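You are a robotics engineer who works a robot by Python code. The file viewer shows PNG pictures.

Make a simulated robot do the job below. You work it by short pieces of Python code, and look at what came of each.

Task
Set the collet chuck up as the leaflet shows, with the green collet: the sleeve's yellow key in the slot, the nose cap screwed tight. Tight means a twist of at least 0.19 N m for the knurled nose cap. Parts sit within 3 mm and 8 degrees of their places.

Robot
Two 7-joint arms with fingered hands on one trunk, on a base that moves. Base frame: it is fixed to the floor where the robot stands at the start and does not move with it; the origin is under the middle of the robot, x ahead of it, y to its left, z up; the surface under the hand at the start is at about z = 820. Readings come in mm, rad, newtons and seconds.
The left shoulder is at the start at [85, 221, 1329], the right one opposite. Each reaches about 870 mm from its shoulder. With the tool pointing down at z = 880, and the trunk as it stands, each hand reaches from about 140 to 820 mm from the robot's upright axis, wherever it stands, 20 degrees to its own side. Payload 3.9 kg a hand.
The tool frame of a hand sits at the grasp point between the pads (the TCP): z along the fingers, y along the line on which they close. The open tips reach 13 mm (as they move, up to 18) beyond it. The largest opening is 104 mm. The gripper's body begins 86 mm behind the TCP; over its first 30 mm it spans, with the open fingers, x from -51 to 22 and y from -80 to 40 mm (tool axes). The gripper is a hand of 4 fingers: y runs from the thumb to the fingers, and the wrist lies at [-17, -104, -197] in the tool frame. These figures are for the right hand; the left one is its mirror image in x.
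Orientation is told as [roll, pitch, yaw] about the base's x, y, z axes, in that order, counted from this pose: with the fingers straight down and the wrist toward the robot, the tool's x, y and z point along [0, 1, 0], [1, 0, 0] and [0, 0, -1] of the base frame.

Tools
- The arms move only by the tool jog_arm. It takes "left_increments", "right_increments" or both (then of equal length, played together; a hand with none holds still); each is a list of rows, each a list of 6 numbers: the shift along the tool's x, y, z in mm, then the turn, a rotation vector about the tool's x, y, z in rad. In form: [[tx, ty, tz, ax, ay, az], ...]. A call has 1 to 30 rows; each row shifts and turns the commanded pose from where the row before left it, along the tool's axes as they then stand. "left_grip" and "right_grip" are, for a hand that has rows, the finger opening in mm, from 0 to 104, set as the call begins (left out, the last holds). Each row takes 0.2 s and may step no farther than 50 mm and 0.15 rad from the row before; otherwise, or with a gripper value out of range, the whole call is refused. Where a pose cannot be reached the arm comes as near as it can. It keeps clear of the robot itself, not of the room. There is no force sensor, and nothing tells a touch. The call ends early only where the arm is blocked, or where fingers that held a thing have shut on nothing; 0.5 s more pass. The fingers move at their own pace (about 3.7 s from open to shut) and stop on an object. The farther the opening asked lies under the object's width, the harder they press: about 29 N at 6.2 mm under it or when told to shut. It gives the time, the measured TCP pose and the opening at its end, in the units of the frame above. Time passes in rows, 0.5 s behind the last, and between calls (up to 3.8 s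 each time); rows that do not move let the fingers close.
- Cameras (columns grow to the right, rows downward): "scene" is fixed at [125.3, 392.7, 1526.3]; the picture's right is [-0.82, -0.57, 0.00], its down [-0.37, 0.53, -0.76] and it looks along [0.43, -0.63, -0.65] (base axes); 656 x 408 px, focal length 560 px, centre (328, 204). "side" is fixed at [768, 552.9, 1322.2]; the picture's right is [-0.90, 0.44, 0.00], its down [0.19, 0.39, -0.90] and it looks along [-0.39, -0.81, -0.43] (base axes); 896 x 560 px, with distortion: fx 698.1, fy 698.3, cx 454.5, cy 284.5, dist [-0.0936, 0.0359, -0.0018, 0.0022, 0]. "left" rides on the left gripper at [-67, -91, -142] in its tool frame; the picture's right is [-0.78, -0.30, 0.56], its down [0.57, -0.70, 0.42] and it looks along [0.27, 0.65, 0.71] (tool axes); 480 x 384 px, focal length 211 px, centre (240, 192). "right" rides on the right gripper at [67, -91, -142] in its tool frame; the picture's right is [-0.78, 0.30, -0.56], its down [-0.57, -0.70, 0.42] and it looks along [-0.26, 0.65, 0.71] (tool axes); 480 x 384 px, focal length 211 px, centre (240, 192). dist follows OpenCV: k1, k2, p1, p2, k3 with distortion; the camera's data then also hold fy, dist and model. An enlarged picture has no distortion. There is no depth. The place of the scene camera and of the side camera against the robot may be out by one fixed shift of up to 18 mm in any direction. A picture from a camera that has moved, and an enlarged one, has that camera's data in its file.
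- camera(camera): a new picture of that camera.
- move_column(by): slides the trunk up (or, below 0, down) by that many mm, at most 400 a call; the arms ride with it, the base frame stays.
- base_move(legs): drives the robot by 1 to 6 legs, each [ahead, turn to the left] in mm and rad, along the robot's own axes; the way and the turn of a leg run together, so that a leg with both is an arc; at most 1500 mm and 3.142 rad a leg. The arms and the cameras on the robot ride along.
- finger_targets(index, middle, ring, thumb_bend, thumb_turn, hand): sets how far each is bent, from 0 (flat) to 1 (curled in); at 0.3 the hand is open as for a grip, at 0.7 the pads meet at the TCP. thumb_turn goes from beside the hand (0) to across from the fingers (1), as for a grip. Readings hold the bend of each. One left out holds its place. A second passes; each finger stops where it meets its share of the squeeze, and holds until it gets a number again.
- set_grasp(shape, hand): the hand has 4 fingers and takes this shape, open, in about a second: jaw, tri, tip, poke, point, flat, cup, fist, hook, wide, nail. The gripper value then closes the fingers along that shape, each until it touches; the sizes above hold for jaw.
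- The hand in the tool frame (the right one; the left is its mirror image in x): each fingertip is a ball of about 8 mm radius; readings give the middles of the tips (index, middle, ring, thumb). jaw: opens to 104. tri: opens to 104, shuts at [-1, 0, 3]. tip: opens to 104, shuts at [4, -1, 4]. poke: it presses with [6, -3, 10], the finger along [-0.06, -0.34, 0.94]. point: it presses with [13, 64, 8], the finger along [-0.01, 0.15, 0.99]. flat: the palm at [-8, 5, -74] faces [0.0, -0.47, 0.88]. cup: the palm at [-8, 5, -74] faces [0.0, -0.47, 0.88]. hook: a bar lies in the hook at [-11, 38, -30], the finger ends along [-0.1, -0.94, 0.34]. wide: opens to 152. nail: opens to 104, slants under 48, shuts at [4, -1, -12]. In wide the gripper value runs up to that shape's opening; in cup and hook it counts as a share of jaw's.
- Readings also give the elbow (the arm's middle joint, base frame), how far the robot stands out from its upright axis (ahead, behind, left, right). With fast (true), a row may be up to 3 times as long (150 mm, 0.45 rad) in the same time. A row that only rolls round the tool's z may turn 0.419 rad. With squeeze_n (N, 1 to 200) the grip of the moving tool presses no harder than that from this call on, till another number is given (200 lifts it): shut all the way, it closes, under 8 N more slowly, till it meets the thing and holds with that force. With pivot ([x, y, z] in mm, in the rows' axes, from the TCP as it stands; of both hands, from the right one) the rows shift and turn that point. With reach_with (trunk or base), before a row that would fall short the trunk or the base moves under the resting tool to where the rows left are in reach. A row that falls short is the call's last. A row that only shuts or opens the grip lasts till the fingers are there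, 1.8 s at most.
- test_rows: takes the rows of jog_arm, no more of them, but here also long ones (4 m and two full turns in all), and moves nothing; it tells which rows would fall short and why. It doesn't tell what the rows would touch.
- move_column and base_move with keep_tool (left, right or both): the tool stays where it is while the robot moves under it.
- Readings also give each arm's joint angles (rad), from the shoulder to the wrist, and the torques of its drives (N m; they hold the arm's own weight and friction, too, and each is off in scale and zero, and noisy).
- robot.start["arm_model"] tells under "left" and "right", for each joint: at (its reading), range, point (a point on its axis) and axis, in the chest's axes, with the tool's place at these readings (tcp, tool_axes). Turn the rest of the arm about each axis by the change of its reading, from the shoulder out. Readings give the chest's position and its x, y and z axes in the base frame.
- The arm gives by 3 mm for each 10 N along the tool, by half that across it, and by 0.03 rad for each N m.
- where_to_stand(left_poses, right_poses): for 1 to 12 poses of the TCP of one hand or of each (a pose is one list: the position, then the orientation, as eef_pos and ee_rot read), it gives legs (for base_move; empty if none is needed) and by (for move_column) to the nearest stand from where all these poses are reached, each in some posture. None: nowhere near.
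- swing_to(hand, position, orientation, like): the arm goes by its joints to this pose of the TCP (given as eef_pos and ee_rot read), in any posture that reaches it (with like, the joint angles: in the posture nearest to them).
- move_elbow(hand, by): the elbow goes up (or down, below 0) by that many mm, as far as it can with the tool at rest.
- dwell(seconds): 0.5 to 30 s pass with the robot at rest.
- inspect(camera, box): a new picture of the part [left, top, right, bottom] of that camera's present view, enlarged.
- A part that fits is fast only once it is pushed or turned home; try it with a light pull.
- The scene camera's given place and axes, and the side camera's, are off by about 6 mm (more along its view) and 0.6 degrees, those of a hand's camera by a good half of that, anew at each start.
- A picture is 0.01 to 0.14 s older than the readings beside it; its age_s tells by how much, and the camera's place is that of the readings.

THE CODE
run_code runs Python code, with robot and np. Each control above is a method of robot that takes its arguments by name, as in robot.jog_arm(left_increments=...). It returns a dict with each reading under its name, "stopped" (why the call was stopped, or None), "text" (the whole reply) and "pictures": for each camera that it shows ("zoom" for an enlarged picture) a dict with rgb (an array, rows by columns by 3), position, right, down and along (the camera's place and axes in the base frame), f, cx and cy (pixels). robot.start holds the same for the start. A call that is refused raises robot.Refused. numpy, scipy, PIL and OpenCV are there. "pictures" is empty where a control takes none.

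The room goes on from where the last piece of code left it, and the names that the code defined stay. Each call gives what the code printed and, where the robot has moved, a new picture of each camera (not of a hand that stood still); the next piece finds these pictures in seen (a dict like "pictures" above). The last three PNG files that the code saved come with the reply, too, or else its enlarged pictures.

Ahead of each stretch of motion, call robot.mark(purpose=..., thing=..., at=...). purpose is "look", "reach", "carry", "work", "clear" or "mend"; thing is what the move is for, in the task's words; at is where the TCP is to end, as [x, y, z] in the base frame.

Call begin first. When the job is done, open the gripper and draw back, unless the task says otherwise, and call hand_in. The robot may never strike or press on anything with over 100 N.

Request:
begin()

```text
The code runs in /workdir/runs/start0.
t: 0.0
left_eef_pos: [607.8, 110.5, 1122.1]
left_ee_rot: [0.0, -0.001, 0.0]
left_grip_width: 103.8
left_shape: jaw
left_bend: [0.3, 0.3, 0.3, 0.3, 0.98]
left_fingertips: [[-12.4, 58.9, 3.2], [11.7, 59.8, 4.6], [34.5, 60.4, 0.8], [0.3, -59.9, 1.7]]
left_joint angles: [0.796, 0.77, -0.749, 1.977, 0.593, -1.548, 1.035]
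left_joint torques: [16.83, 4.61, 7.89, 3.01, -1.11, 0.42, -0.09]
left_elbow: [291.1, 380.6, 1199.7]
right_eef_pos: [430.2, -334.6, 1145.0]
right_ee_rot: [0.001, -0.002, -0.001]
right_grip_width: 103.6
right_shape: jaw
right_bend: [0.3, 0.3, 0.3, 0.3, 0.98]
right_fingertips: [[11.8, 58.5, 2.7], [-10.7, 60.0, 4.3], [-34.8, 59.0, -0.2], [0.1, -60.1, 0.8]]
right_joint angles: [0.124, 0.25, 0.278, 2.51, 0.367, -2.009, 0.068]
right_joint torques: [9.15, 5.66, 1.61, 5.21, -0.4, 0.62, -0.08]
right_elbow: [138.4, -299.6, 1052.9]
trunk travel left (down, up): [-776.0, 164.0]
robot x, y, heading: [0.9, -0.1, 0.0]
stands out: [685.0, 235.0, 455.0, 387.0]
chest position: [0.2, -0.0, 1323.5]
chest axes: [[1.0, 0.0, -0.0002], [0.0, 1.0, 0.0], [0.0002, 0.0, 1.0]]
at 0 s; pictures: scene, right, left, side
```

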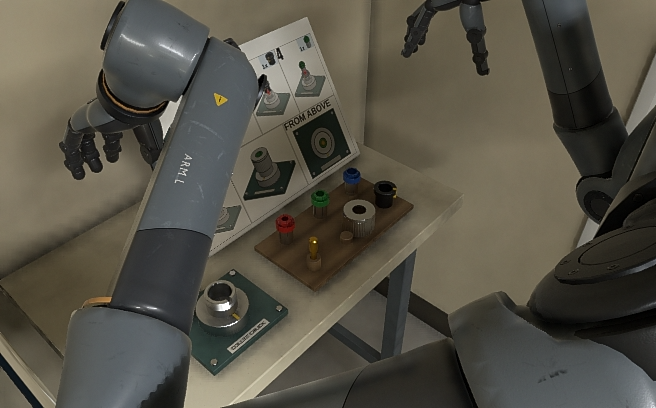

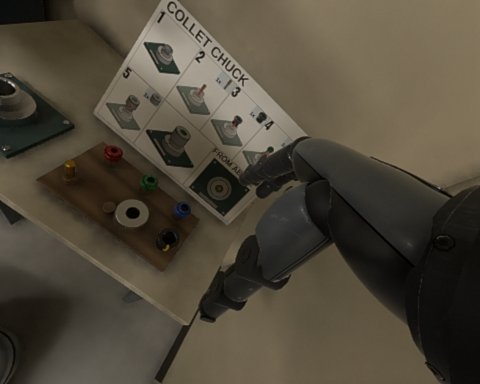

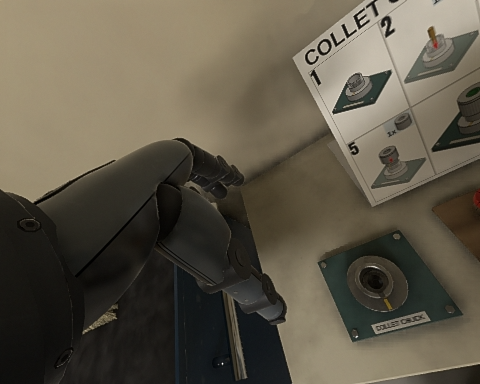

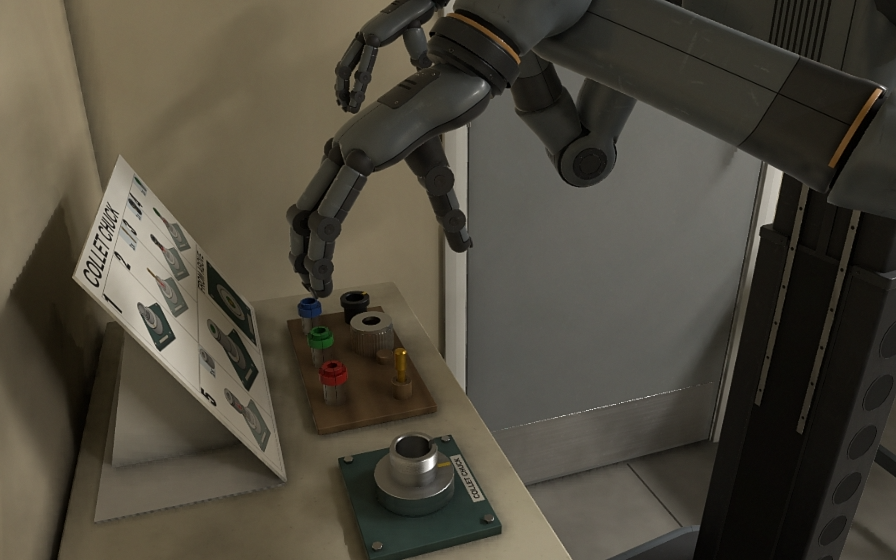

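```python
from PIL import Image
def save(p,name):
    Image.fromarray(np.asarray(p['rgb']).astype(np.uint8)).save(name)
def zoom(cam,box,name=None):
    r=robot.inspect(camera=cam,box=box)
    p=r['pictures']['zoom']
    if name: save(p,name)
    return p
z1=zoom('right',[90,0,310,230],'a.png')
z2=zoom('left',[290,0,480,210],'b.png')
z3=zoom('scene',[200,10,380,230],'c.png')
print(z1['rgb'].shape,{k:v for k,v in z1.items() if k!='rgb'})
print(robot.start.keys())
print(robot.start['arm_model'])
```

```text
(384, 480, 3) {'position': array([ 336.9, -267.2, 1288.1]), 'right': array([ 0.2946, -0.7764,  0.5572]), 'down': array([-0.7027, -0.5712, -0.4242]), 'along': array([ 0.6476, -0.2666, -0.7138]), 'f': 352.8, 'cx': 306.8, 'cy': 320.6, 'age_s': 0.048}
dict_keys(['stopped', 'text', 't', 'left_eef_pos', 'left_ee_rot', 'left_grip_width', 'left_shape', 'left_bend', 'left_fingertips', 'left_joint angles', 'left_joint torques', 'left_elbow', 'right_eef_pos', 'right_ee_rot', 'right_grip_width', 'right_shape', 'right_bend', 'right_fingertips', 'right_joint angles', 'right_joint torques', 'right_elbow', 'trunk travel left (down, up)', 'robot x, y, heading', 'stands out', 'chest position', 'chest axes', 'pictures', 'arm_model'])
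{'left': {'at': [0.79622, 0.77021, -0.74787, 1.97728, 0.59324, -1.54776, 1.03533], 'range': [[-1.15192, 2.96706], [-0.40143, 2.56563], [-2.56563, 2.56563], [0.03491, 2.51327], [-2.86234, 2.86234], [-2.00713, 2.00713], [-3.00197, 3.00197]], 'point': [[69.8, 153.6, 0.1], [84.5, 221.3, 6.0], [139.7, 274.8, -34.1], [290.5, 379.7, -124.1], [362.6, 295.0, -103.9], [502.5, 127.1, -5.1], [535.6, 127.1, -49.0]], 'axis': [[0.0, -0.9553, -0.2955], [0.6993, -0.2112, 0.6829], [-0.6372, -0.6171, 0.4617], [-0.2382, -0.4121, -0.8795], [-0.4213, 0.8597, -0.2887], [-0.6867, -0.5103, -0.5176], [-0.6019, 0.0, 0.7986]], 'slides': [False, False, False, False, False, False, False], 'tcp': [607.0, 110.3, -201.6], 'tool_axes': [[0.0, 1.0, 0.0], [1.0, 0.0, 0.0001], [0.0001, 0.0, -1.0]]}, 'right': {'at': [0.12322, 0.25045, 0.27803, 2.50909, 0.36739, -2.00887, 0.06807], 'range': [[-1.15192, 2.96706], [-0.40143, 2.56563], [-2.56563, 2.56563], [0.03491, 2.51327], [-2.86234, 2.86234], [-2.00713, 2.00713], [-3.00197, 3.00197]], 'point': [[69.8, -153.5, 0.1], [72.3, -223.0, 0.2], [83.0, -244.3, -83.2], [136.3, -300.9, -272.4], [212.3, -304.0, -188.7], [323.6, -351.2, 18.3], [356.7, -351.2, -25.6]], 'axis': [[0.0, -0.9553, 0.2955], [-0.9924, -0.0363, -0.1176], [0.1229, -0.2456, -0.9615], [-0.2666, -0.9415, 0.2064], [0.4661, 0.0615, 0.8826], [0.0542, -0.9977, 0.0409], [0.6019, 0.0, -0.7985]], 'slides': [False, False, False, False, False, False, False], 'tcp': [428.1, -334.4, -178.2], 'tool_axes': [[0.0001, 1.0, 0.0], [1.0, -0.0001, 0.0002], [0.0002, 0.0, -1.0]]}}
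at 0 s; pictures: a.png, b.png, c.png
```

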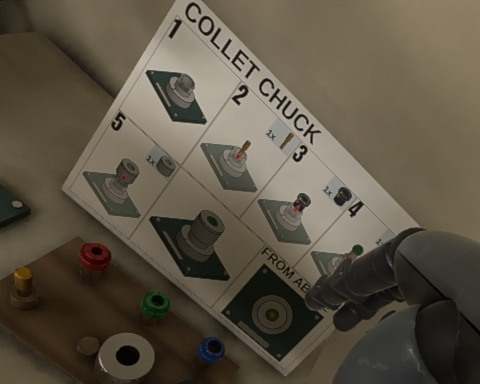

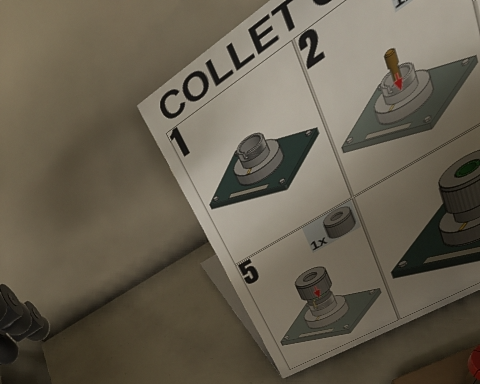

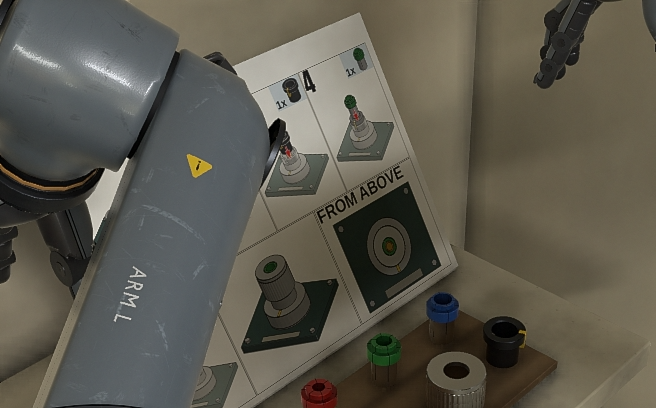

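```python
def mosaic(ps,name,cols=2):
    ims=[np.asarray(p['rgb']).astype(np.uint8) for p in ps]
    h=max(i.shape[0] for i in ims); w=max(i.shape[1] for i in ims)
    rows=(len(ims)+cols-1)//cols
    M=np.zeros((rows*h,cols*w,3),np.uint8)
    for k,i in enumerate(ims):
        M[(k//cols)*h:(k//cols)*h+i.shape[0],(k%cols)*w:(k%cols)*w+i.shape[1]]=i
    Image.fromarray(M).save(name)
mosaic([zoom('left',[325,55,405,119]),zoom('left',[395,0,480,90]),zoom('left',[360,110,450,195]),zoom('left',[410,70,480,160])],'a.png')
mosaic([zoom('right',[165,60,245,124]),zoom('right',[200,95,280,159]),zoom('right',[175,150,260,220]),zoom('right',[130,110,210,174])],'b.png')
mosaic([zoom('scene',[240,30,350,98]),zoom('scene',[240,60,350,128]),zoom('scene',[265,105,375,180]),zoom('scene',[220,135,330,203])],'c.png')
```

```text
at 0 s; pictures: a.png, b.png, c.png
```

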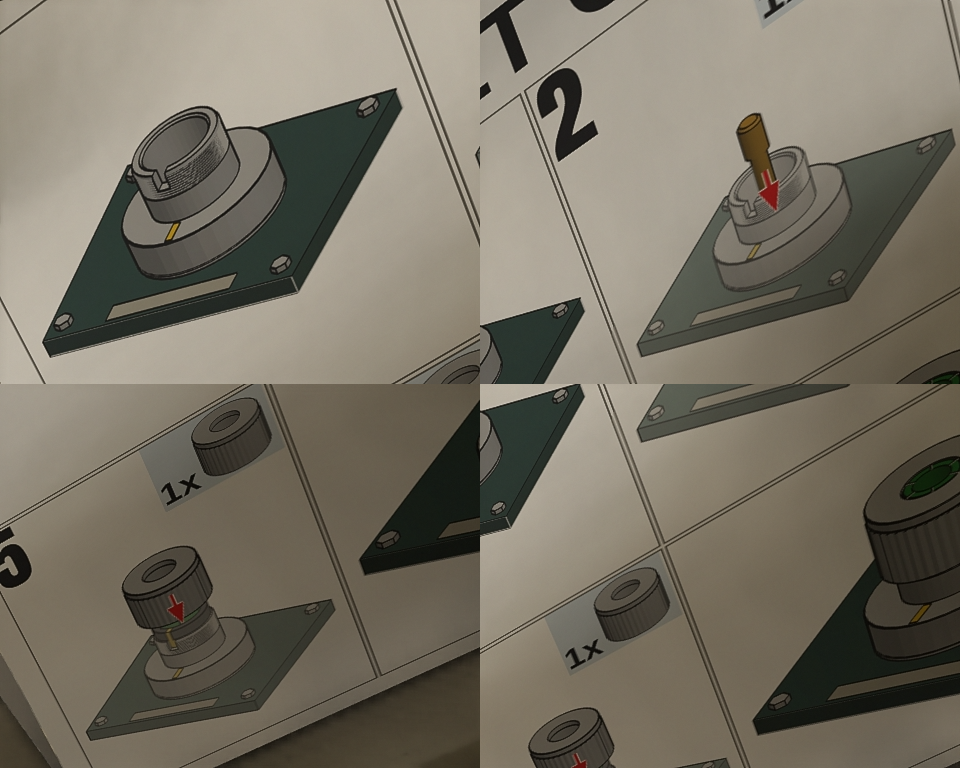

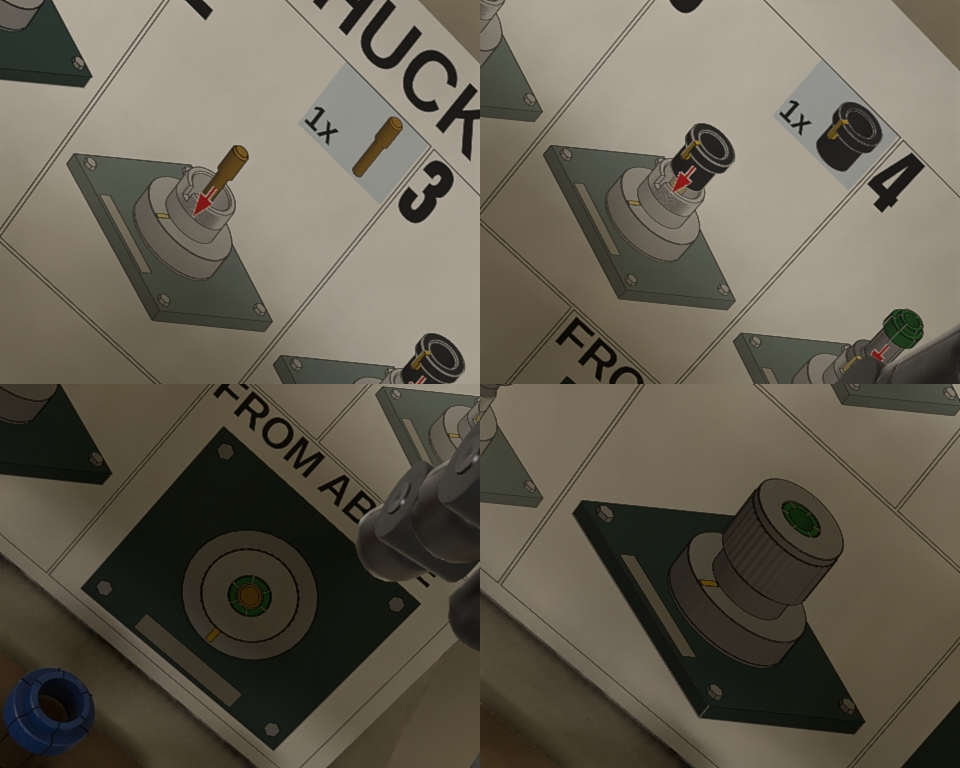

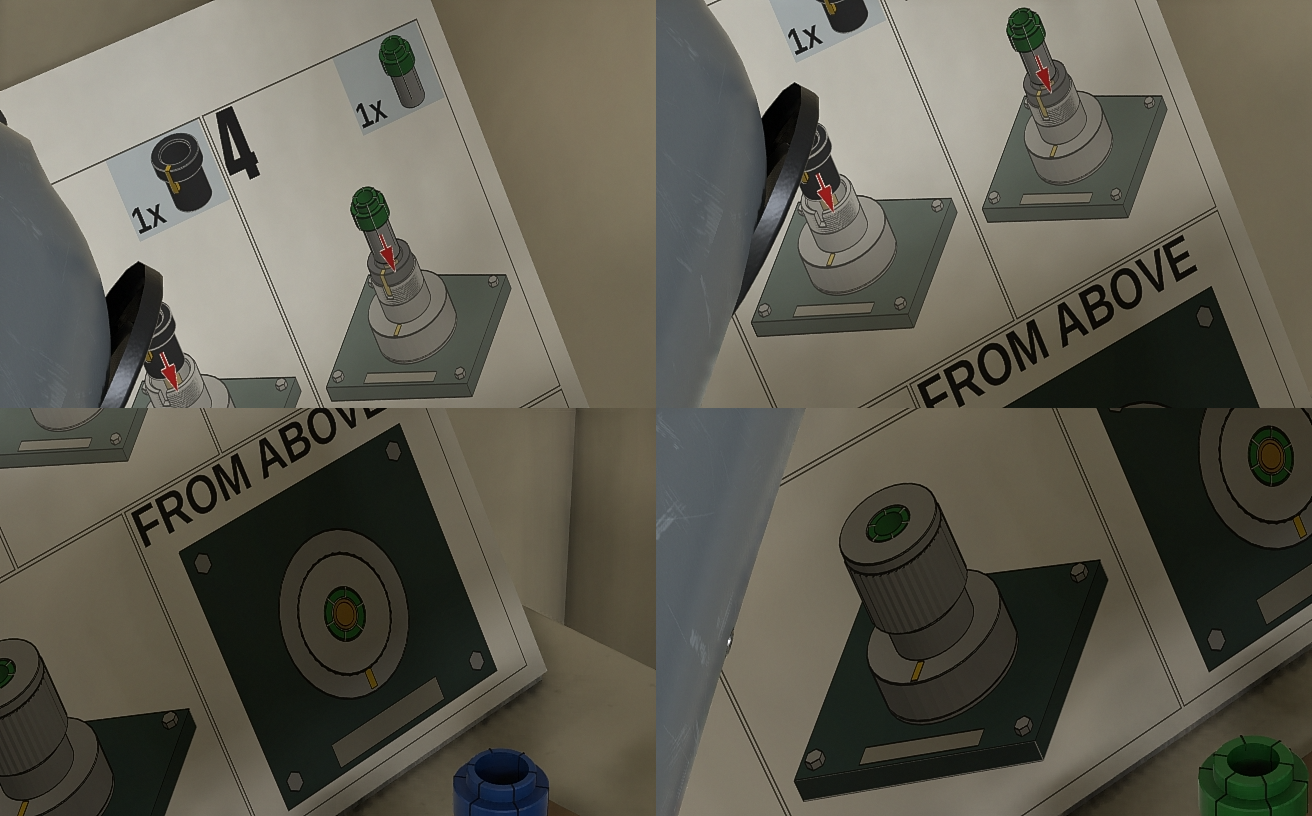

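```python
zs_body=zoom('side',[338,420,488,514],'a.png')
zs_tray=zoom('side',[270,280,470,410],'b.png')
zc_body=zoom('scene',[170,268,280,336]);zc_t1=zoom('scene',[255,205,365,273]);zc_t2=zoom('scene',[305,165,415,243]); zl=zoom('left',[335,250,420,318])
mosaic([zc_body,zc_t1,zc_t2,zl],'c.png')
```

```text
at 0 s; pictures: a.png, b.png, c.png
```

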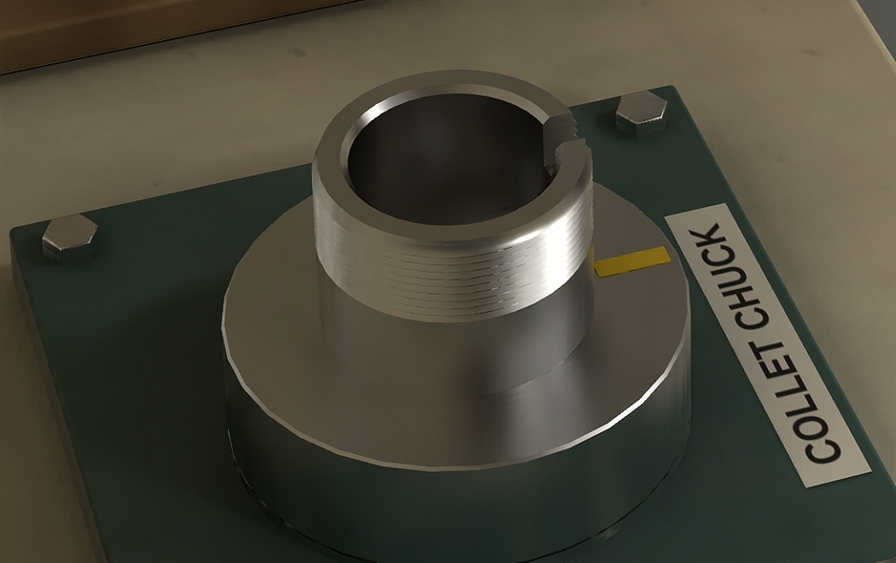

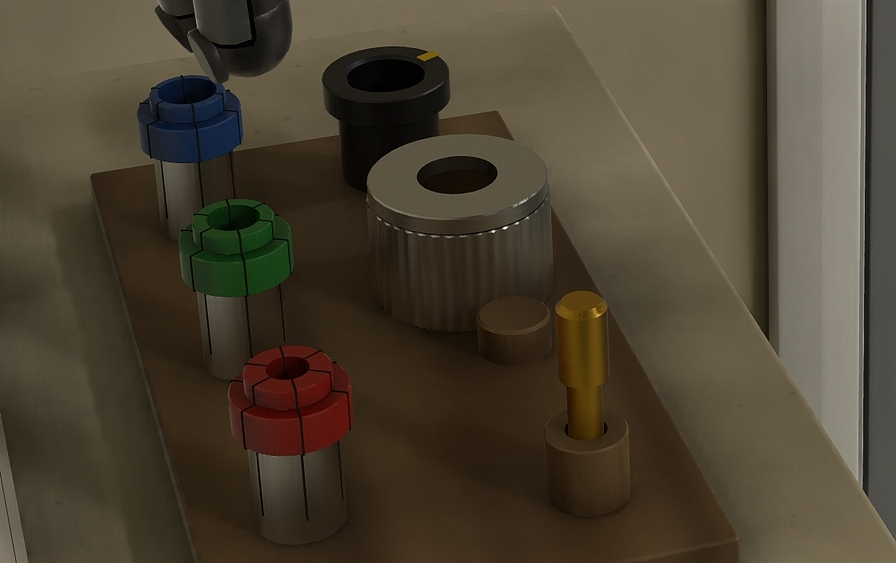

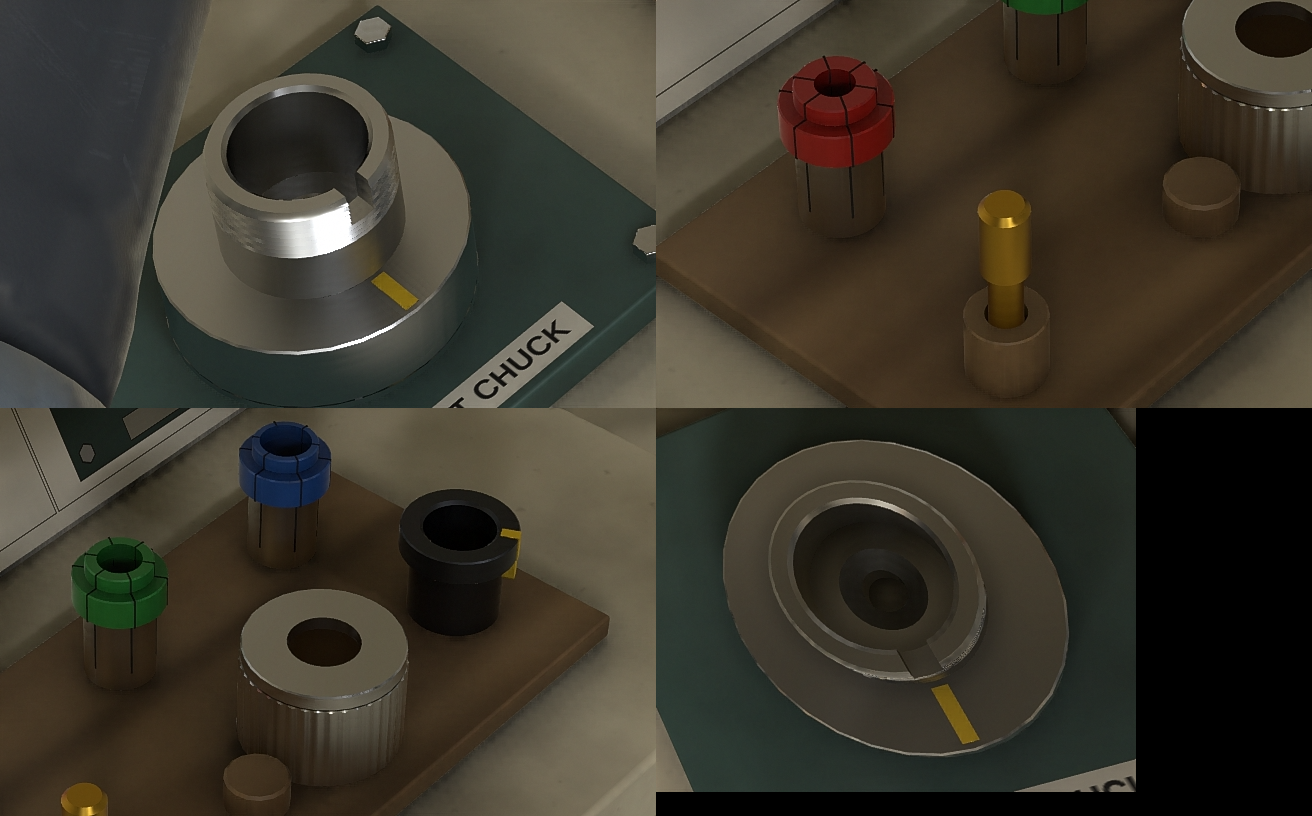

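```python
import cv2, pickle
def gam(a,g=0.6):
    return (255*(np.asarray(a)/255.)**g).astype(np.uint8)
def mos(ims,name,cols=2,g=0.65,s=1):
    ims=[gam(p['rgb'] if isinstance(p,dict) else p,g) for p in ims]
    if s!=1: ims=[cv2.resize(i,None,fx=s,fy=s,interpolation=cv2.INTER_CUBIC) for i in ims]
    mosaic([{'rgb':i} for i in ims],name,cols)
Z={}
Z['l_body']=zoom('left',[338,252,418,316])
Z['l_plate']=zoom('left',[310,220,470,348])
Z['r_pin']=zoom('right',[45,130,125,194])
Z['r_cap']=zoom('right',[90,170,170,234])
Z['r_slv']=zoom('right',[130,196,210,260])
Z['r_body']=zoom('right',[0,65,100,165])
mos([Z['l_body']],'a.png',1,0.5,2)
mos([Z['r_pin'],Z['r_cap'],Z['r_slv'],Z['r_body']],'b.png',2,0.6,1.5)
mos([Z['l_plate']],'c.png',1,0.6,2)
for k,p in robot.start['pictures'].items(): print(k,{a:b for a,b in p.items() if a!='rgb'})
for k,p in Z.items(): print(k,{a:b for a,b in p.items() if a!='rgb'})
print({a:b for a,b in zs_body.items() if a!='rgb'})
```

```text
scene {'position': array([ 125.3,  392.7, 1526.3]), 'right': array([-0.8221, -0.5693,  0.    ]), 'down': array([-0.3697,  0.5339, -0.7605]), 'along': array([ 0.433 , -0.6252, -0.6494]), 'f': 560.5, 'cx': 328.0, 'cy': 204.0, 'age_s': 0.056}
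right {'position': array([ 336.9, -267.2, 1288.1]), 'right': array([ 0.2946, -0.7764,  0.5572]), 'down': array([-0.7027, -0.5712, -0.4242]), 'along': array([ 0.6476, -0.2666, -0.7138]), 'f': 211.3, 'cx': 240.0, 'cy': 192.0, 'age_s': 0.048}
left {'position': array([ 517.5,   43.3, 1262.7]), 'right': array([-0.297 , -0.7755, -0.5571]), 'down': array([-0.7007,  0.5733, -0.4246]), 'along': array([ 0.6488,  0.2642, -0.7137]), 'f': 211.3, 'cx': 240.0, 'cy': 192.0, 'age_s': 0.044}
side {'position': array([ 768. ,  552.9, 1322.2]), 'right': array([-0.9001,  0.4357,  0.    ]), 'down': array([ 0.1874,  0.3872, -0.9027]), 'along': array([-0.3933, -0.8125, -0.4302]), 'f': 698.1, 'cx': 454.5, 'cy': 284.5, 'fy': 698.3, 'dist': array([-0.0936,  0.0359, -0.0018,  0.0022,  0.    ]), 'model': 'radial', 'age_s': 0.056}
l_body {'position': array([ 517.5,   43.3, 1262.7]), 'right': array([-0.297 , -0.7755, -0.5571]), 'down': array([-0.7007,  0.5733, -0.4246]), 'along': array([ 0.6488,  0.2642, -0.7137]), 'f': 1267.7, 'cx': -588.0, 'cy': -360.0, 'age_s': 0.044}
l_plate {'position': array([ 517.5,   43.3, 1262.7]), 'right': array([-0.297 , -0.7755, -0.5571]), 'down': array([-0.7007,  0.5733, -0.4246]), 'along': array([ 0.6488,  0.2642, -0.7137]), 'f': 633.9, 'cx': -210.0, 'cy': -84.0, 'age_s': 0.044}
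r_pin {'position': array([ 336.9, -267.2, 1288.1]), 'right': array([ 0.2946, -0.7764,  0.5572]), 'down': array([-0.7027, -0.5712, -0.4242]), 'along': array([ 0.6476, -0.2666, -0.7138]), 'f': 1267.7, 'cx': 1170.0, 'cy': 372.0, 'age_s': 0.048}
r_cap {'position': array([ 336.9, -267.2, 1288.1]), 'right': array([ 0.2946, -0.7764,  0.5572]), 'down': array([-0.7027, -0.5712, -0.4242]), 'along': array([ 0.6476, -0.2666, -0.7138]), 'f': 1267.7, 'cx': 900.0, 'cy': 132.0, 'age_s': 0.048}
r_slv {'position': array([ 336.9, -267.2, 1288.1]), 'right': array([ 0.2946, -0.7764,  0.5572]), 'down': array([-0.7027, -0.5712, -0.4242]), 'along': array([ 0.6476, -0.2666, -0.7138]), 'f': 1267.7, 'cx': 660.0, 'cy': -24.0, 'age_s': 0.048}
r_body {'position': array([ 336.9, -267.2, 1288.1]), 'right': array([ 0.2946, -0.7764,  0.5572]), 'down': array([-0.7027, -0.5712, -0.4242]), 'along': array([ 0.6476, -0.2666, -0.7138]), 'f': 811.4, 'cx': 921.6, 'cy': 487.7, 'age_s': 0.048}
{'position': array([ 768. ,  552.9, 1322.2]), 'right': array([-0.9001,  0.4357,  0.    ]), 'down': array([ 0.1874,  0.3872, -0.9027]), 'along': array([-0.3933, -0.8125, -0.4302]), 'f': 4057.8, 'cx': 694.3, 'cy': -791.0, 'age_s': 0.056}
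at 0 s; pictures: a.png, b.png, c.png
```

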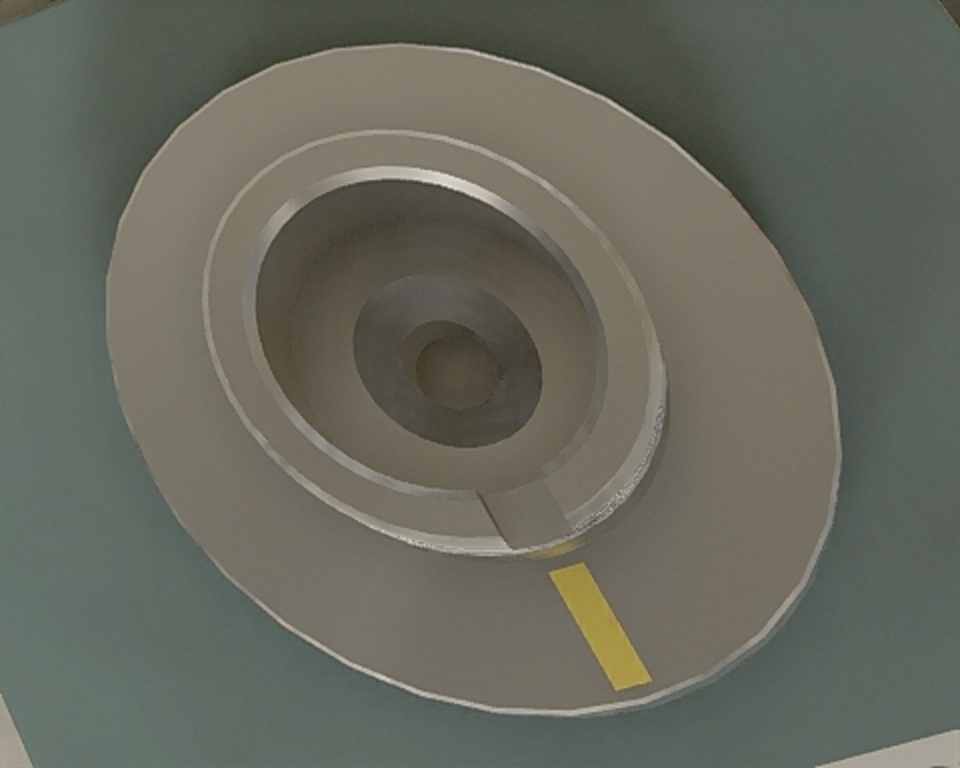

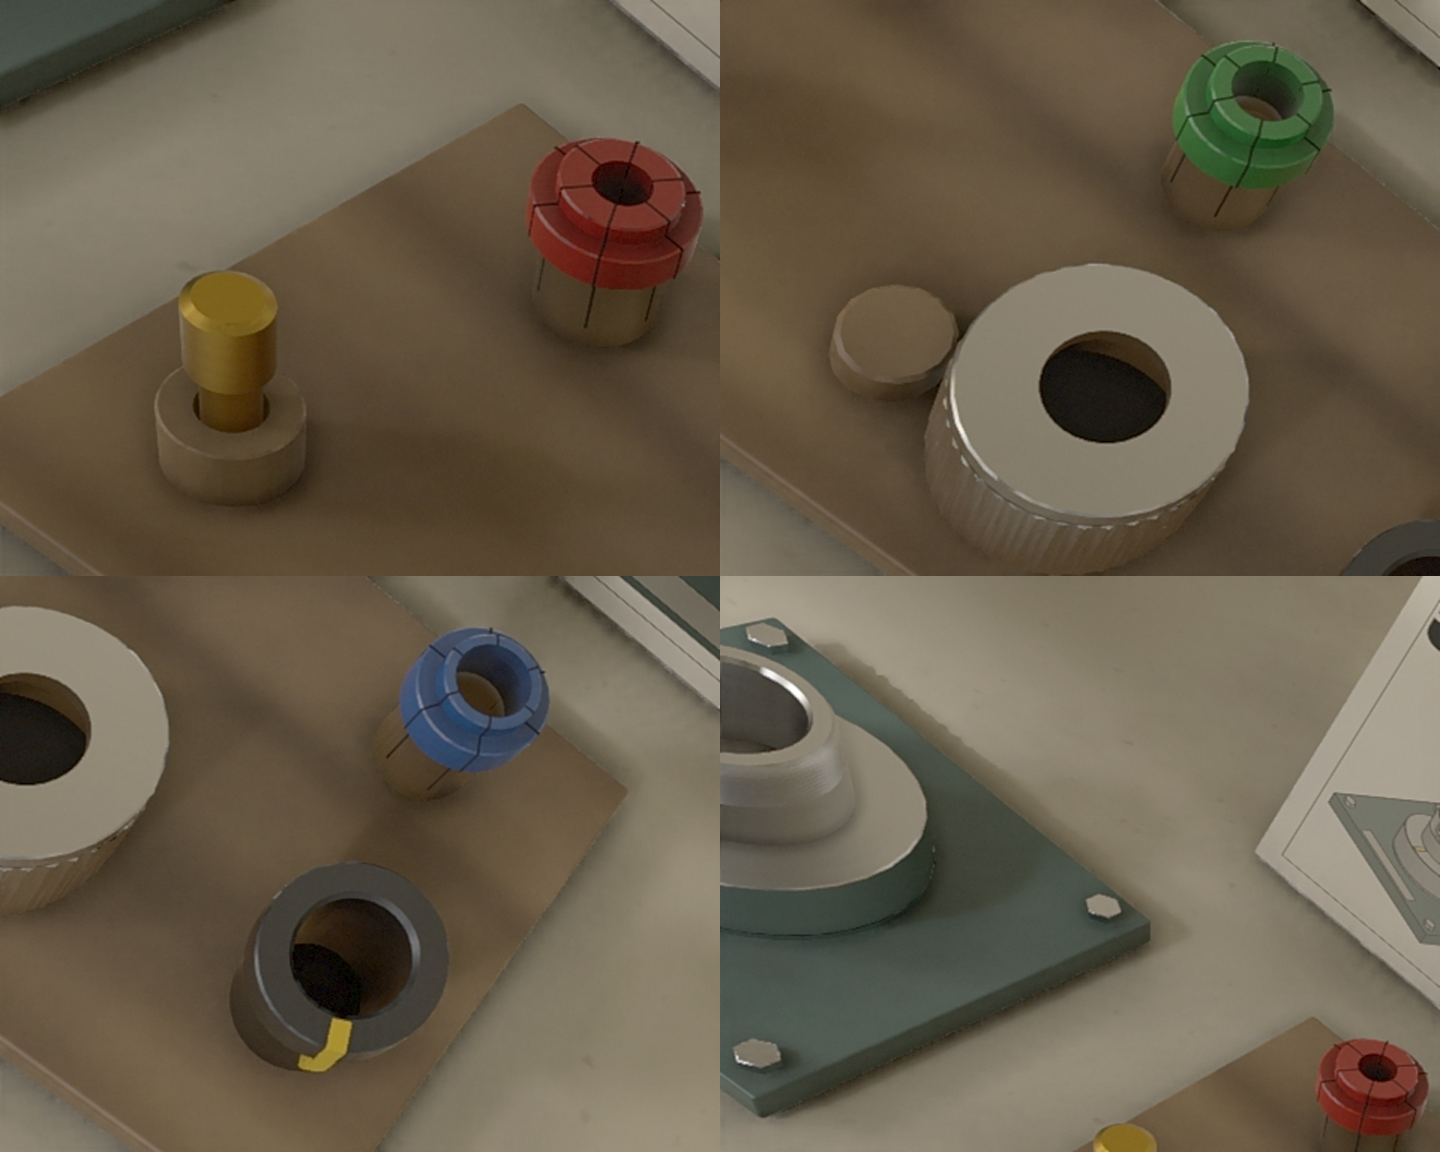

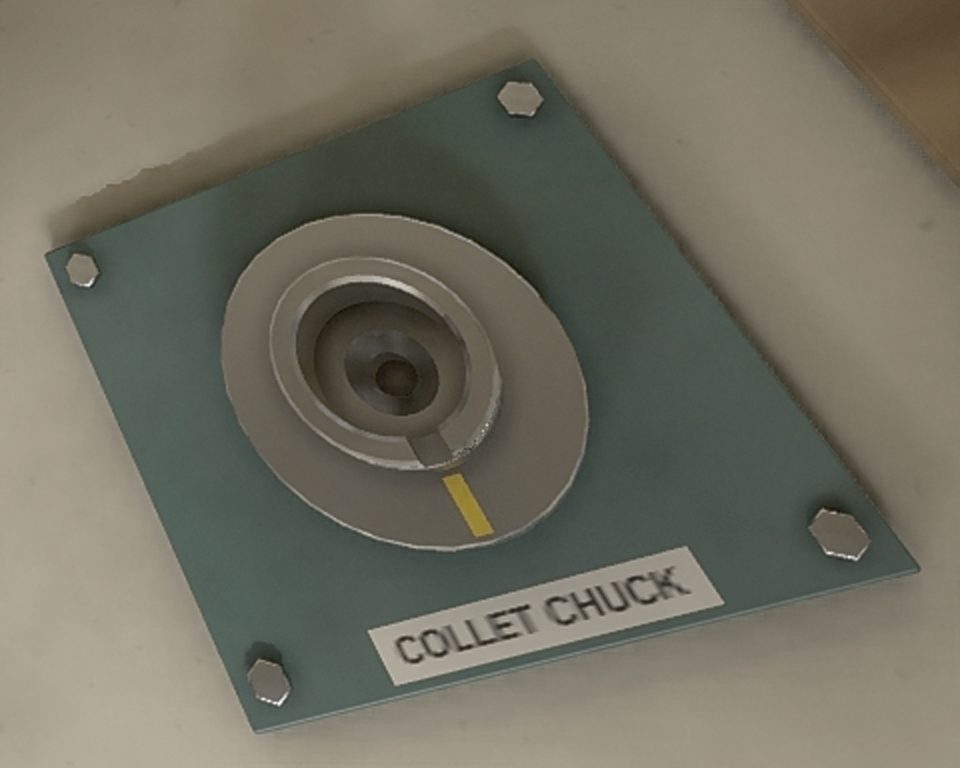

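```python
from scipy.spatial.transform import Rotation as Rot
from scipy.optimize import least_squares
np.set_printoptions(precision=2,suppress=True,linewidth=160)
Z.update(s_body=zs_body,s_tray=zs_tray,c_body=zc_body,c_t1=zc_t1,c_t2=zc_t2)
def camR(p):
    M=np.array([p['right'],p['down'],p['along']],float).T
    u,s,vt=np.linalg.svd(M); return u@vt
def proj(p,X,corr=None):
    Rm=camR(p); c=np.array(p['position'],float)
    if corr is not None:
        c=c+Rm@corr[:3]; Rm=Rm@Rot.from_rotvec(corr[3:6]).as_matrix()
    Y=(np.asarray(X,float)-c)@Rm
    return np.stack([p['f']*Y[...,0]/Y[...,2]+p['cx'],p['f']*Y[...,1]/Y[...,2]+p['cy']],-1)
obs=[('s_body','B',452,155),('s_body','b1',642,106),('s_body','b2',70,231),('s_body','p1',675,85),('s_body','p2',11,229),
('s_tray','P',582,303),('s_tray','R',288,368),('s_tray','G',233,216),('s_tray','U',186,90),('s_tray','S',386,73),('s_tray','C',457,174),('s_tray','T',514,316),('s_tray','t2',91,175),('s_tray','t1',498,111),('s_tray','t4',738,538),
('c_body','B',298,141),('c_body','b2',372,30),('c_body','p2',378,6),
('c_t1','P',348,205),('c_t1','R',179,83),('c_t1','C',622,29),('c_t1','T',545,181),
('c_t2','G',120,150),('c_t2','U',286,31),('c_t2','S',460,118),('c_t2','C',324,233),('c_t2','t1',608,208),
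('l_plate','b2',520/2,98/2),('l_plate','b3',82/2,269/2),('l_plate','b4',269/2,682/2),('l_plate','b1',840/2,534/2),('l_plate','p1',919/2,570/2),('l_plate','p2',535/2,59/2),('l_plate','B',378/2,354/2),
('r_pin','P',228/1.5,298/1.5),('r_pin','R',622/1.5,183/1.5),
('r_cap','G',(1265-720)/1.5,91/1.5),('r_cap','C',(1105-720)/1.5,386/1.5),('r_cap','T',(896-720)/1.5,333/1.5),
('r_slv','U',494/1.5,(680-576)/1.5),('r_slv','S',354/1.5,(955-576)/1.5),('r_slv','t2',627/1.5,(791-576)/1.5),
('r_body','b3',(767-720)/1.5,(634-576)/1.5),('r_body','b2',(1103-720)/1.5,(906-576)/1.5),('r_body','b1',(757-720)/1.5,(1052-576)/1.5),('r_body','p2',(1150-720)/1.5,(923-576)/1.5),('r_body','p1',(761-720)/1.5,(1102-576)/1.5)]
names=sorted({o[1] for o in obs}); cams='sclr'
def unpack(x):
    return {c:x[6*i:6*i+6] for i,c in enumerate(cams)},{n:x[24+3*i:27+3*i] for i,n in enumerate(names)}
def res(x):
    C,P=unpack(x); r=[]
    for im,n,u,v in obs:
        r+=list((proj(Z[im],P[n],C[im[0]])-[u,v])/1.0)
    for c in cams:
        sp,sr=(12,0.008) if c in 'sc' else (2.2,0.005)
        r+=list(C[c][:3]/sp)+list(C[c][3:]/sr)
    return np.array(r)
x0=np.r_[np.zeros(24),np.tile([480,-100,850],len(names))]
s=least_squares(res,x0,x_scale='jac'); CC,PP=unpack(s.x)
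print(s.cost,np.abs(s.fun).max())
for c in cams: print(c,camR([p for k,p in Z.items() if k[0]==c][0])@CC[c][:3],np.degrees(CC[c][3:]))
for n in names: print(n,PP[n])
```

```text
13.567242463280198 1.7976862722785718
s [ 1.09 -5.52 -4.55] [0.14 0.27 0.17]
c [ 8.58 11.13 -9.61] [ 0.18  0.2  -0.02]
l [-0.5   0.44  1.08] [-0.12  0.02 -0.06]
r [ 0.17 -0.63 -0.61] [ 0.18 -0.14  0.06]
B [568.5   47.45 890.99]
C [ 507.65 -237.99  875.76]
G [ 582.04 -225.13  885.64]
P [ 516.12 -112.65  898.66]
R [ 592.62 -136.82  885.46]
S [ 503.01 -320.94  872.88]
T [ 506.3  -196.21  847.04]
U [ 572.05 -313.98  885.36]
b1 [506.88  -9.35 840.36]
b2 [614.51 -22.48 840.22]
b3 [629.44 104.12 841.64]
b4 [  224.75 -4330.53 26375.88]
p1 [496.2  -18.14 835.32]
p2 [622.46 -33.08 835.69]
t1 [ 454.74 -347.98  835.48]
t2 [ 595.4  -365.85  834.67]
t4 [2558.3  4500.6  4375.87]
at 0 s; pictures: none, as the robot has not moved
```

```python
def cc(p,corr):
    q=dict(p); Rm=camR(p); q['position']=np.array(p['position'],float)+Rm@corr[:3]
    Rm=Rm@Rot.from_rotvec(corr[3:6]).as_matrix(); q['right'],q['down'],q['along']=Rm.T; return q
def rect(p,O,U,V,ur,vr,s=10,grid=5,g=0.6):
    # picture on plane O+u*U+v*V ; u to the right, v up
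    us=np.arange(ur[0],ur[1],1/s); vs=np.arange(vr[1],vr[0],-1/s)
    X=np.array(O,float)+us[None,:,None]*np.array(U,float)+vs[:,None,None]*np.array(V,float)
    uv=(proj(p,X)-0.5).astype(np.float32)
    im=cv2.remap(gam(p['rgb'],g),uv[...,0],uv[...,1],cv2.INTER_CUBIC)
    if grid:
        ov=im.copy()
        for u in np.arange(np.ceil(ur[0]/grid)*grid,ur[1],grid):
            x=int(round((u-ur[0])*s)); cv2.line(ov,(x,0),(x,im.shape[0]),(0,255,255) if u else (255,0,255),1)
        for v in np.arange(np.ceil(vr[0]/grid)*grid,vr[1],grid):
            y=int(round((vr[1]-v)*s)); cv2.line(ov,(0,y),(im.shape[1],y),(0,255,255) if v else (255,0,255),1)
        im=cv2.addWeighted(im,0.72,ov,0.28,0)
        for u in np.arange(np.ceil(ur[0]/grid)*grid,ur[1],grid):
            cv2.putText(im,'%d'%u,(int((u-ur[0])*s)+1,10),0,0.35,(255,255,0),1)
        for v in np.arange(np.ceil(vr[0]/grid)*grid,vr[1],grid):
            cv2.putText(im,'%d'%v,(0,int((vr[1]-v)*s)-1),0,0.35,(255,255,0),1)
    return im
def elev(p,xy,hw,zr,s=10,**k):
    d=np.array(xy[:2])-p['position'][:2]; d/=np.linalg.norm(d)
    return rect(p,[xy[0],xy[1],0],[d[1],-d[0],0],[0,0,1],(-hw,hw),zr,s,**k)
def plan(p,xyz,hw,s=10,**k):
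    # up = +x, right = -y
    return rect(p,xyz,[0,-1,0],[1,0,0],(-hw,hw),(-hw,hw),s,**k)
Z['s_pin']=zoom('side',[310,315,460,409])
Z['s_slv']=zoom('side',[280,280,430,374])
Q={k:cc(p,CC[k[0]]) for k,p in Z.items()}
mos([elev(Q['s_pin'],PP['P'],20,(820,905)),elev(Q['s_slv'],PP['G'],20,(820,905)),elev(Q['s_slv'],PP['S'],25,(820,905))],'a.png',3,1)
mos([elev(Q['s_body'],PP['B'],45,(820,905),8),elev(Q['s_slv'],PP['C'],35,(820,905),8)],'b.png',2,1)
mos([plan(Q['l_body'],PP['B'],30),plan(Q['s_body'],PP['B'],30),plan(Q['r_slv'],PP['S'],30),plan(Q['c_t2'],PP['S'],30)],'c.png',2,1)
```

```text
at 0 s; pictures: a.png, b.png, c.png
```

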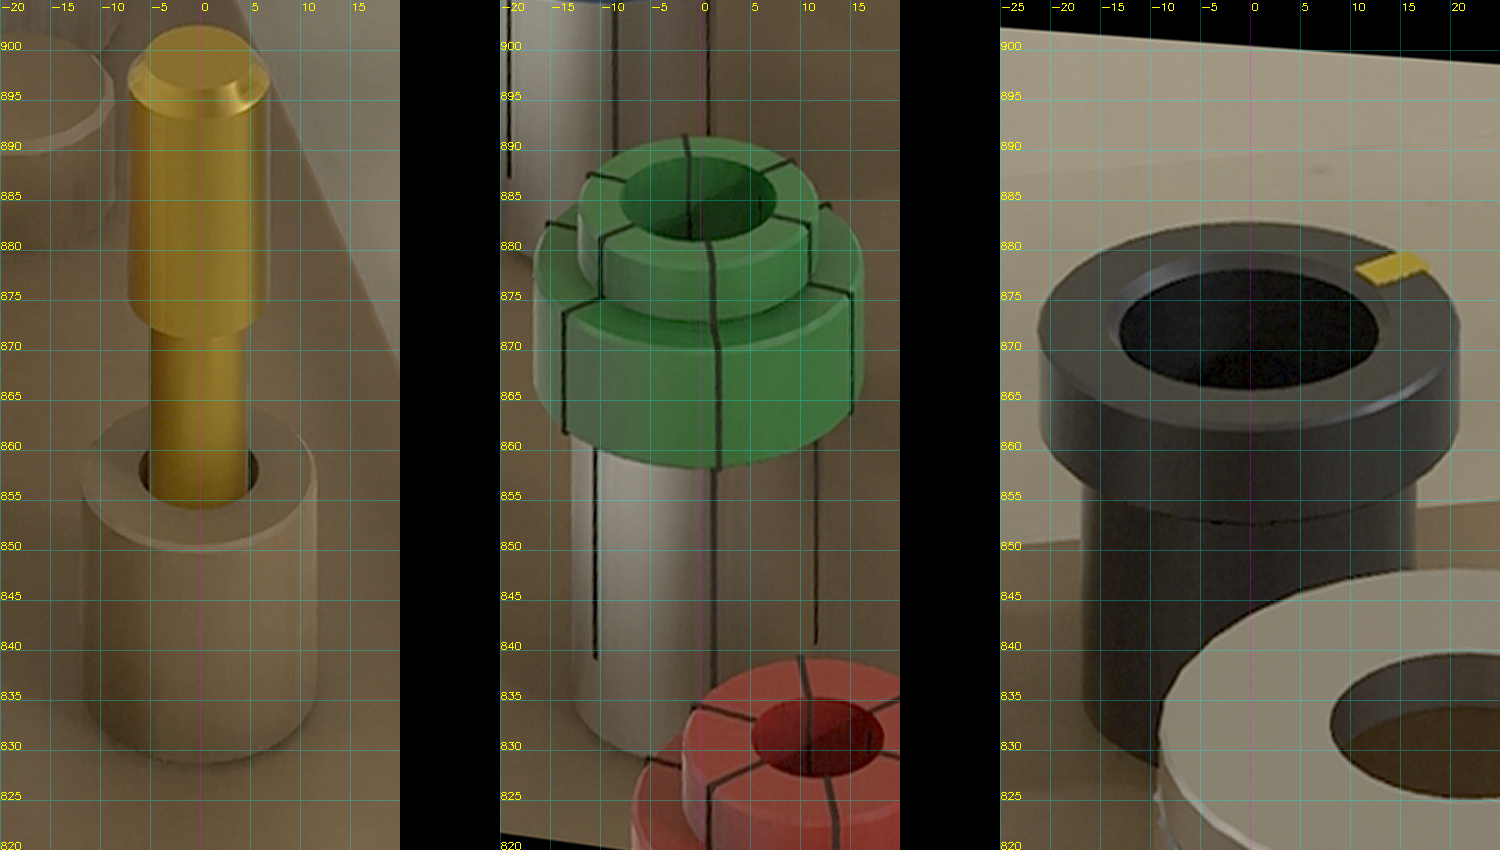

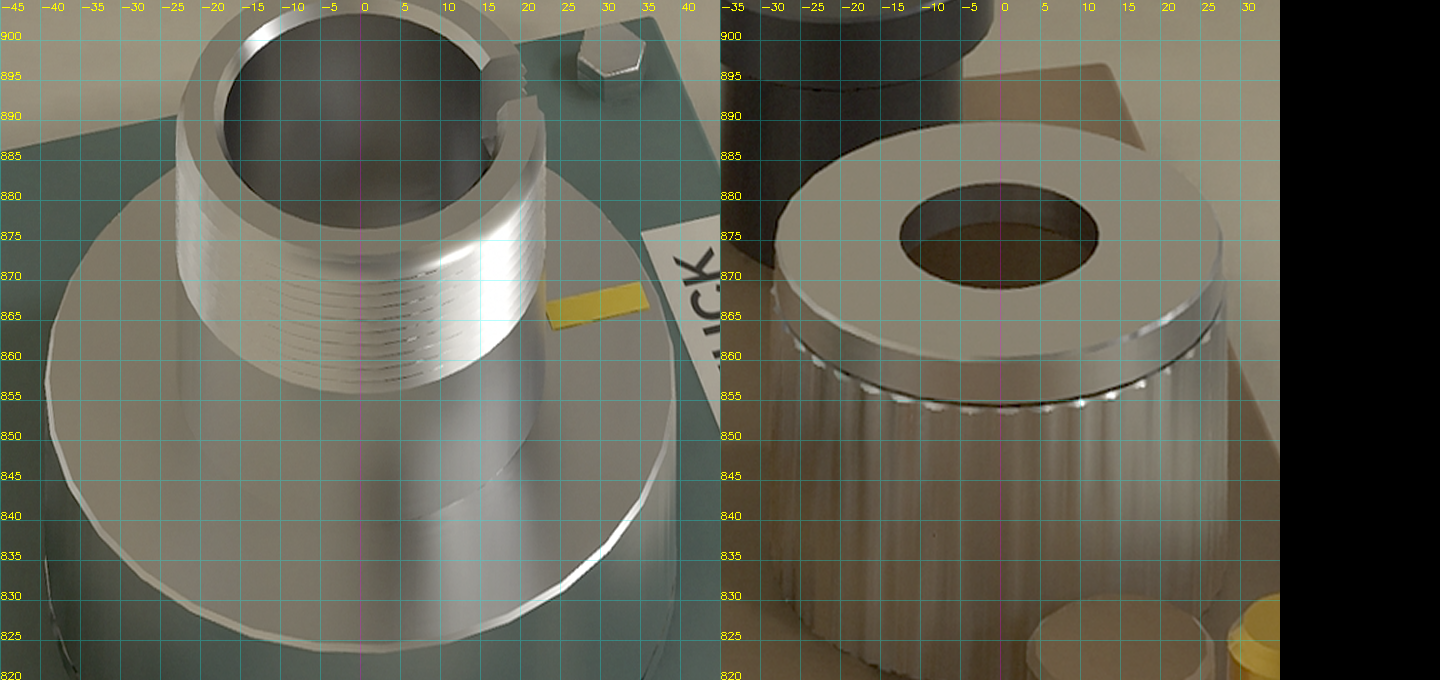

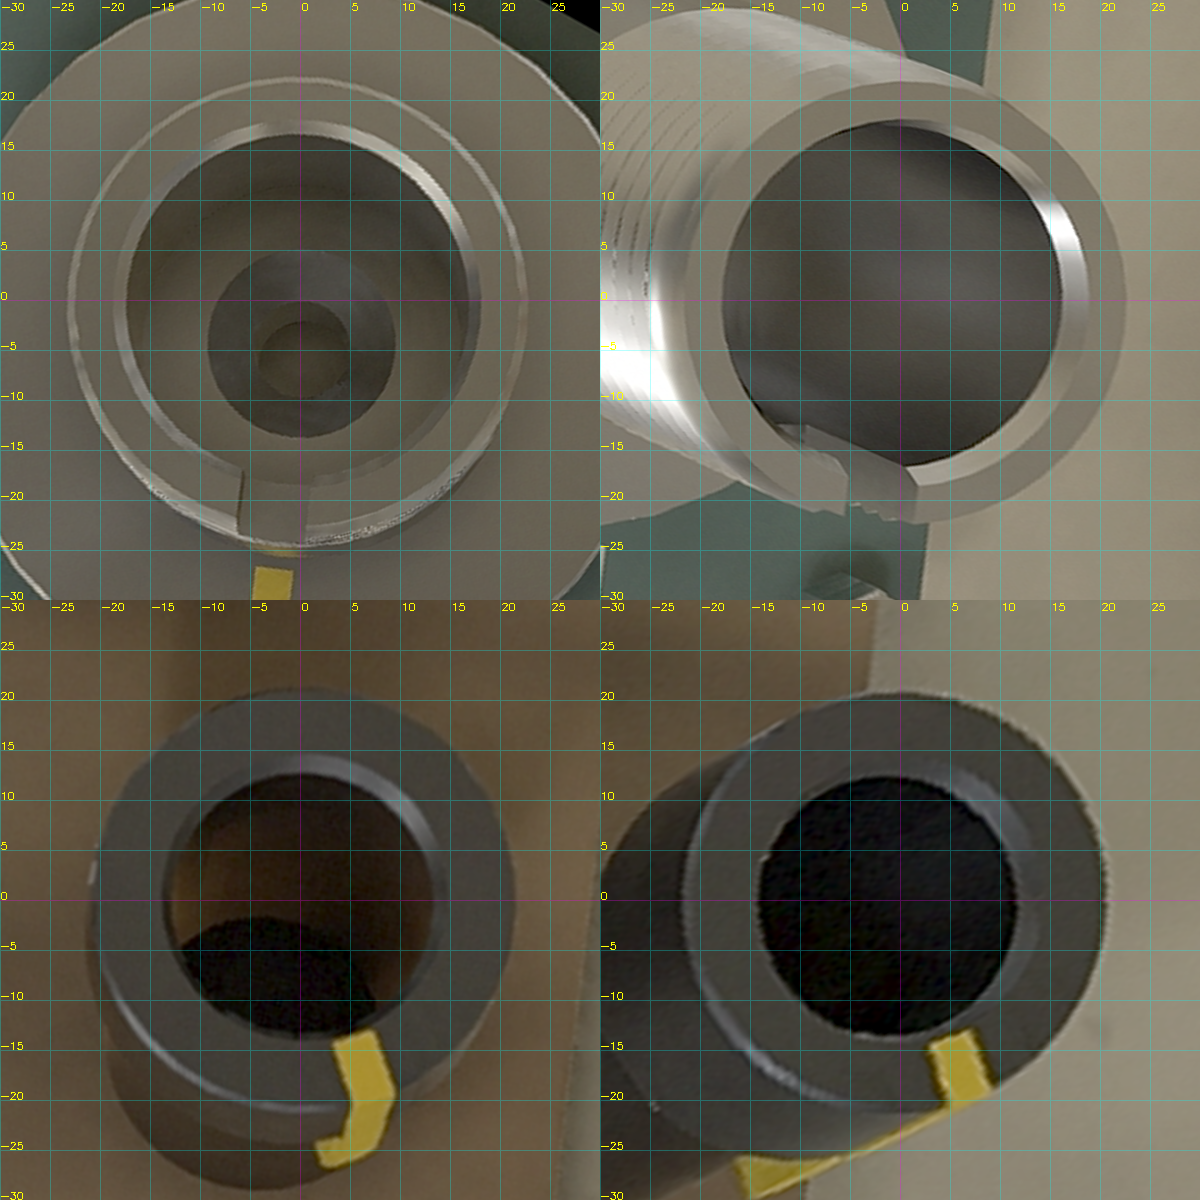

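```python
R0=np.array([[0,1,0],[1,0,0],[0,0,-1.]]).T
def Rm_(rpy): return Rot.from_euler('xyz',rpy).as_matrix()@R0
def Ryaw(d): return Rm_([0,0,np.radians(d)])
def rpy_(R): return Rot.from_matrix(R@R0.T).as_euler('xyz')
last=robot.start
cmd={'p':np.array(last['right_eef_pos'],float),'R':Rm_(last['right_ee_rot'])}
def rows_from(poses,p=None,R=None):
    p=cmd['p'] if p is None else p; R=cmd['R'] if R is None else R
    rows=[]
    for q,S in poses:
        q=np.array(q,float)
        rows.append([float(v) for v in np.r_[R.T@(q-p),Rot.from_matrix(R.T@S).as_rotvec()]]); p,R=q,S
    return rows
for seq in ([30,60,90,110,130,150,170,190],[30,10,-10,-30,-50,-70,-90]):
    poses=[([516,-113,960],Ryaw(20)),([568,47,960],Ryaw(30))]+[([568,47,905],Ryaw(a)) for a in seq]
    print(seq,robot.test_rows(right_increments=rows_from(poses))['text'])
poses=[([503,-321,950],Ryaw(40)),([503,-321,870],Ryaw(60)),([582,-225,950],Ryaw(20)),([582,-225,875],Ryaw(0))]
print(robot.test_rows(right_increments=rows_from(poses))['text'])
def ray(p,u,v):
    d=camR(p)@np.array([(u-p['cx'])/p['f'],(v-p['cy'])/p['f'],1]); return d/np.linalg.norm(d)
def onz(p,u,v,z):
    d=ray(p,u,v); return p['position']+d*(z-p['position'][2])/d[2]
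def tri(*o):
    A=np.zeros((3,3));b=np.zeros(3)
    for p,u,v in o:
        d=ray(p,u,v);M=np.eye(3)-np.outer(d,d);A+=M;b+=M@p['position']
    return np.linalg.solve(A,b)
S0={k:cc(p,CC[{'scene':'c','side':'s','left':'l','right':'r'}[k]]) for k,p in robot.start['pictures'].items()}
print('leaflet',onz(S0['right'],94,114,824),onz(S0['right'],227,224,824),tri((S0['scene'],306,17),(S0['side'],115,152)))
```

```text
[30, 60, 90, 110, 130, 150, 170, 190] right hand would fall short: row 8, 9, 10 (row 8: the arm is stretched; short by 1.0 mm and 0.244 rad; no clear posture reaches the last pose from here; it does with the base 200.0 mm ahead and 0.0 to the left; it does with the tool turned by [0.436, -0.297, 0.0] rad about the base axes; with reach_with the robot looks for a place from which the rows are in reach)
right fingertips at the last pose, as now bent (base frame): [[509.0, 25.0, 902.0], [504.0, 47.0, 901.0], [501.0, 71.0, 905.0], [624.0, 58.0, 903.0]]
[30, 10, -10, -30, -50, -70, -90] right hand would fall short: row 8, 9 (row 8: the arm would meet the robot's body; short by 0.0 mm and 0.052 rad; the last pose is in reach with the trunk moved by -350.0 mm; with reach_with the robot looks for a place from which the rows are in reach)
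right fingertips at the last pose, as now bent (base frame): [[577.0, -12.0, 902.0], [554.0, -13.0, 901.0], [530.0, -12.0, 905.0], [565.0, 107.0, 904.0]]
every row is in reach
right fingertips at the last pose, as now bent (base frame): [[638.0, -213.0, 872.0], [639.0, -236.0, 871.0], [638.0, -260.0, 875.0], [519.0, -225.0, 874.0]]
leaflet [684.11 -28.47 824.  ] [ 636.32 -439.77  824.  ] [ 772.19 -449.89 1087.07]
at 0 s; pictures: scene, side
```

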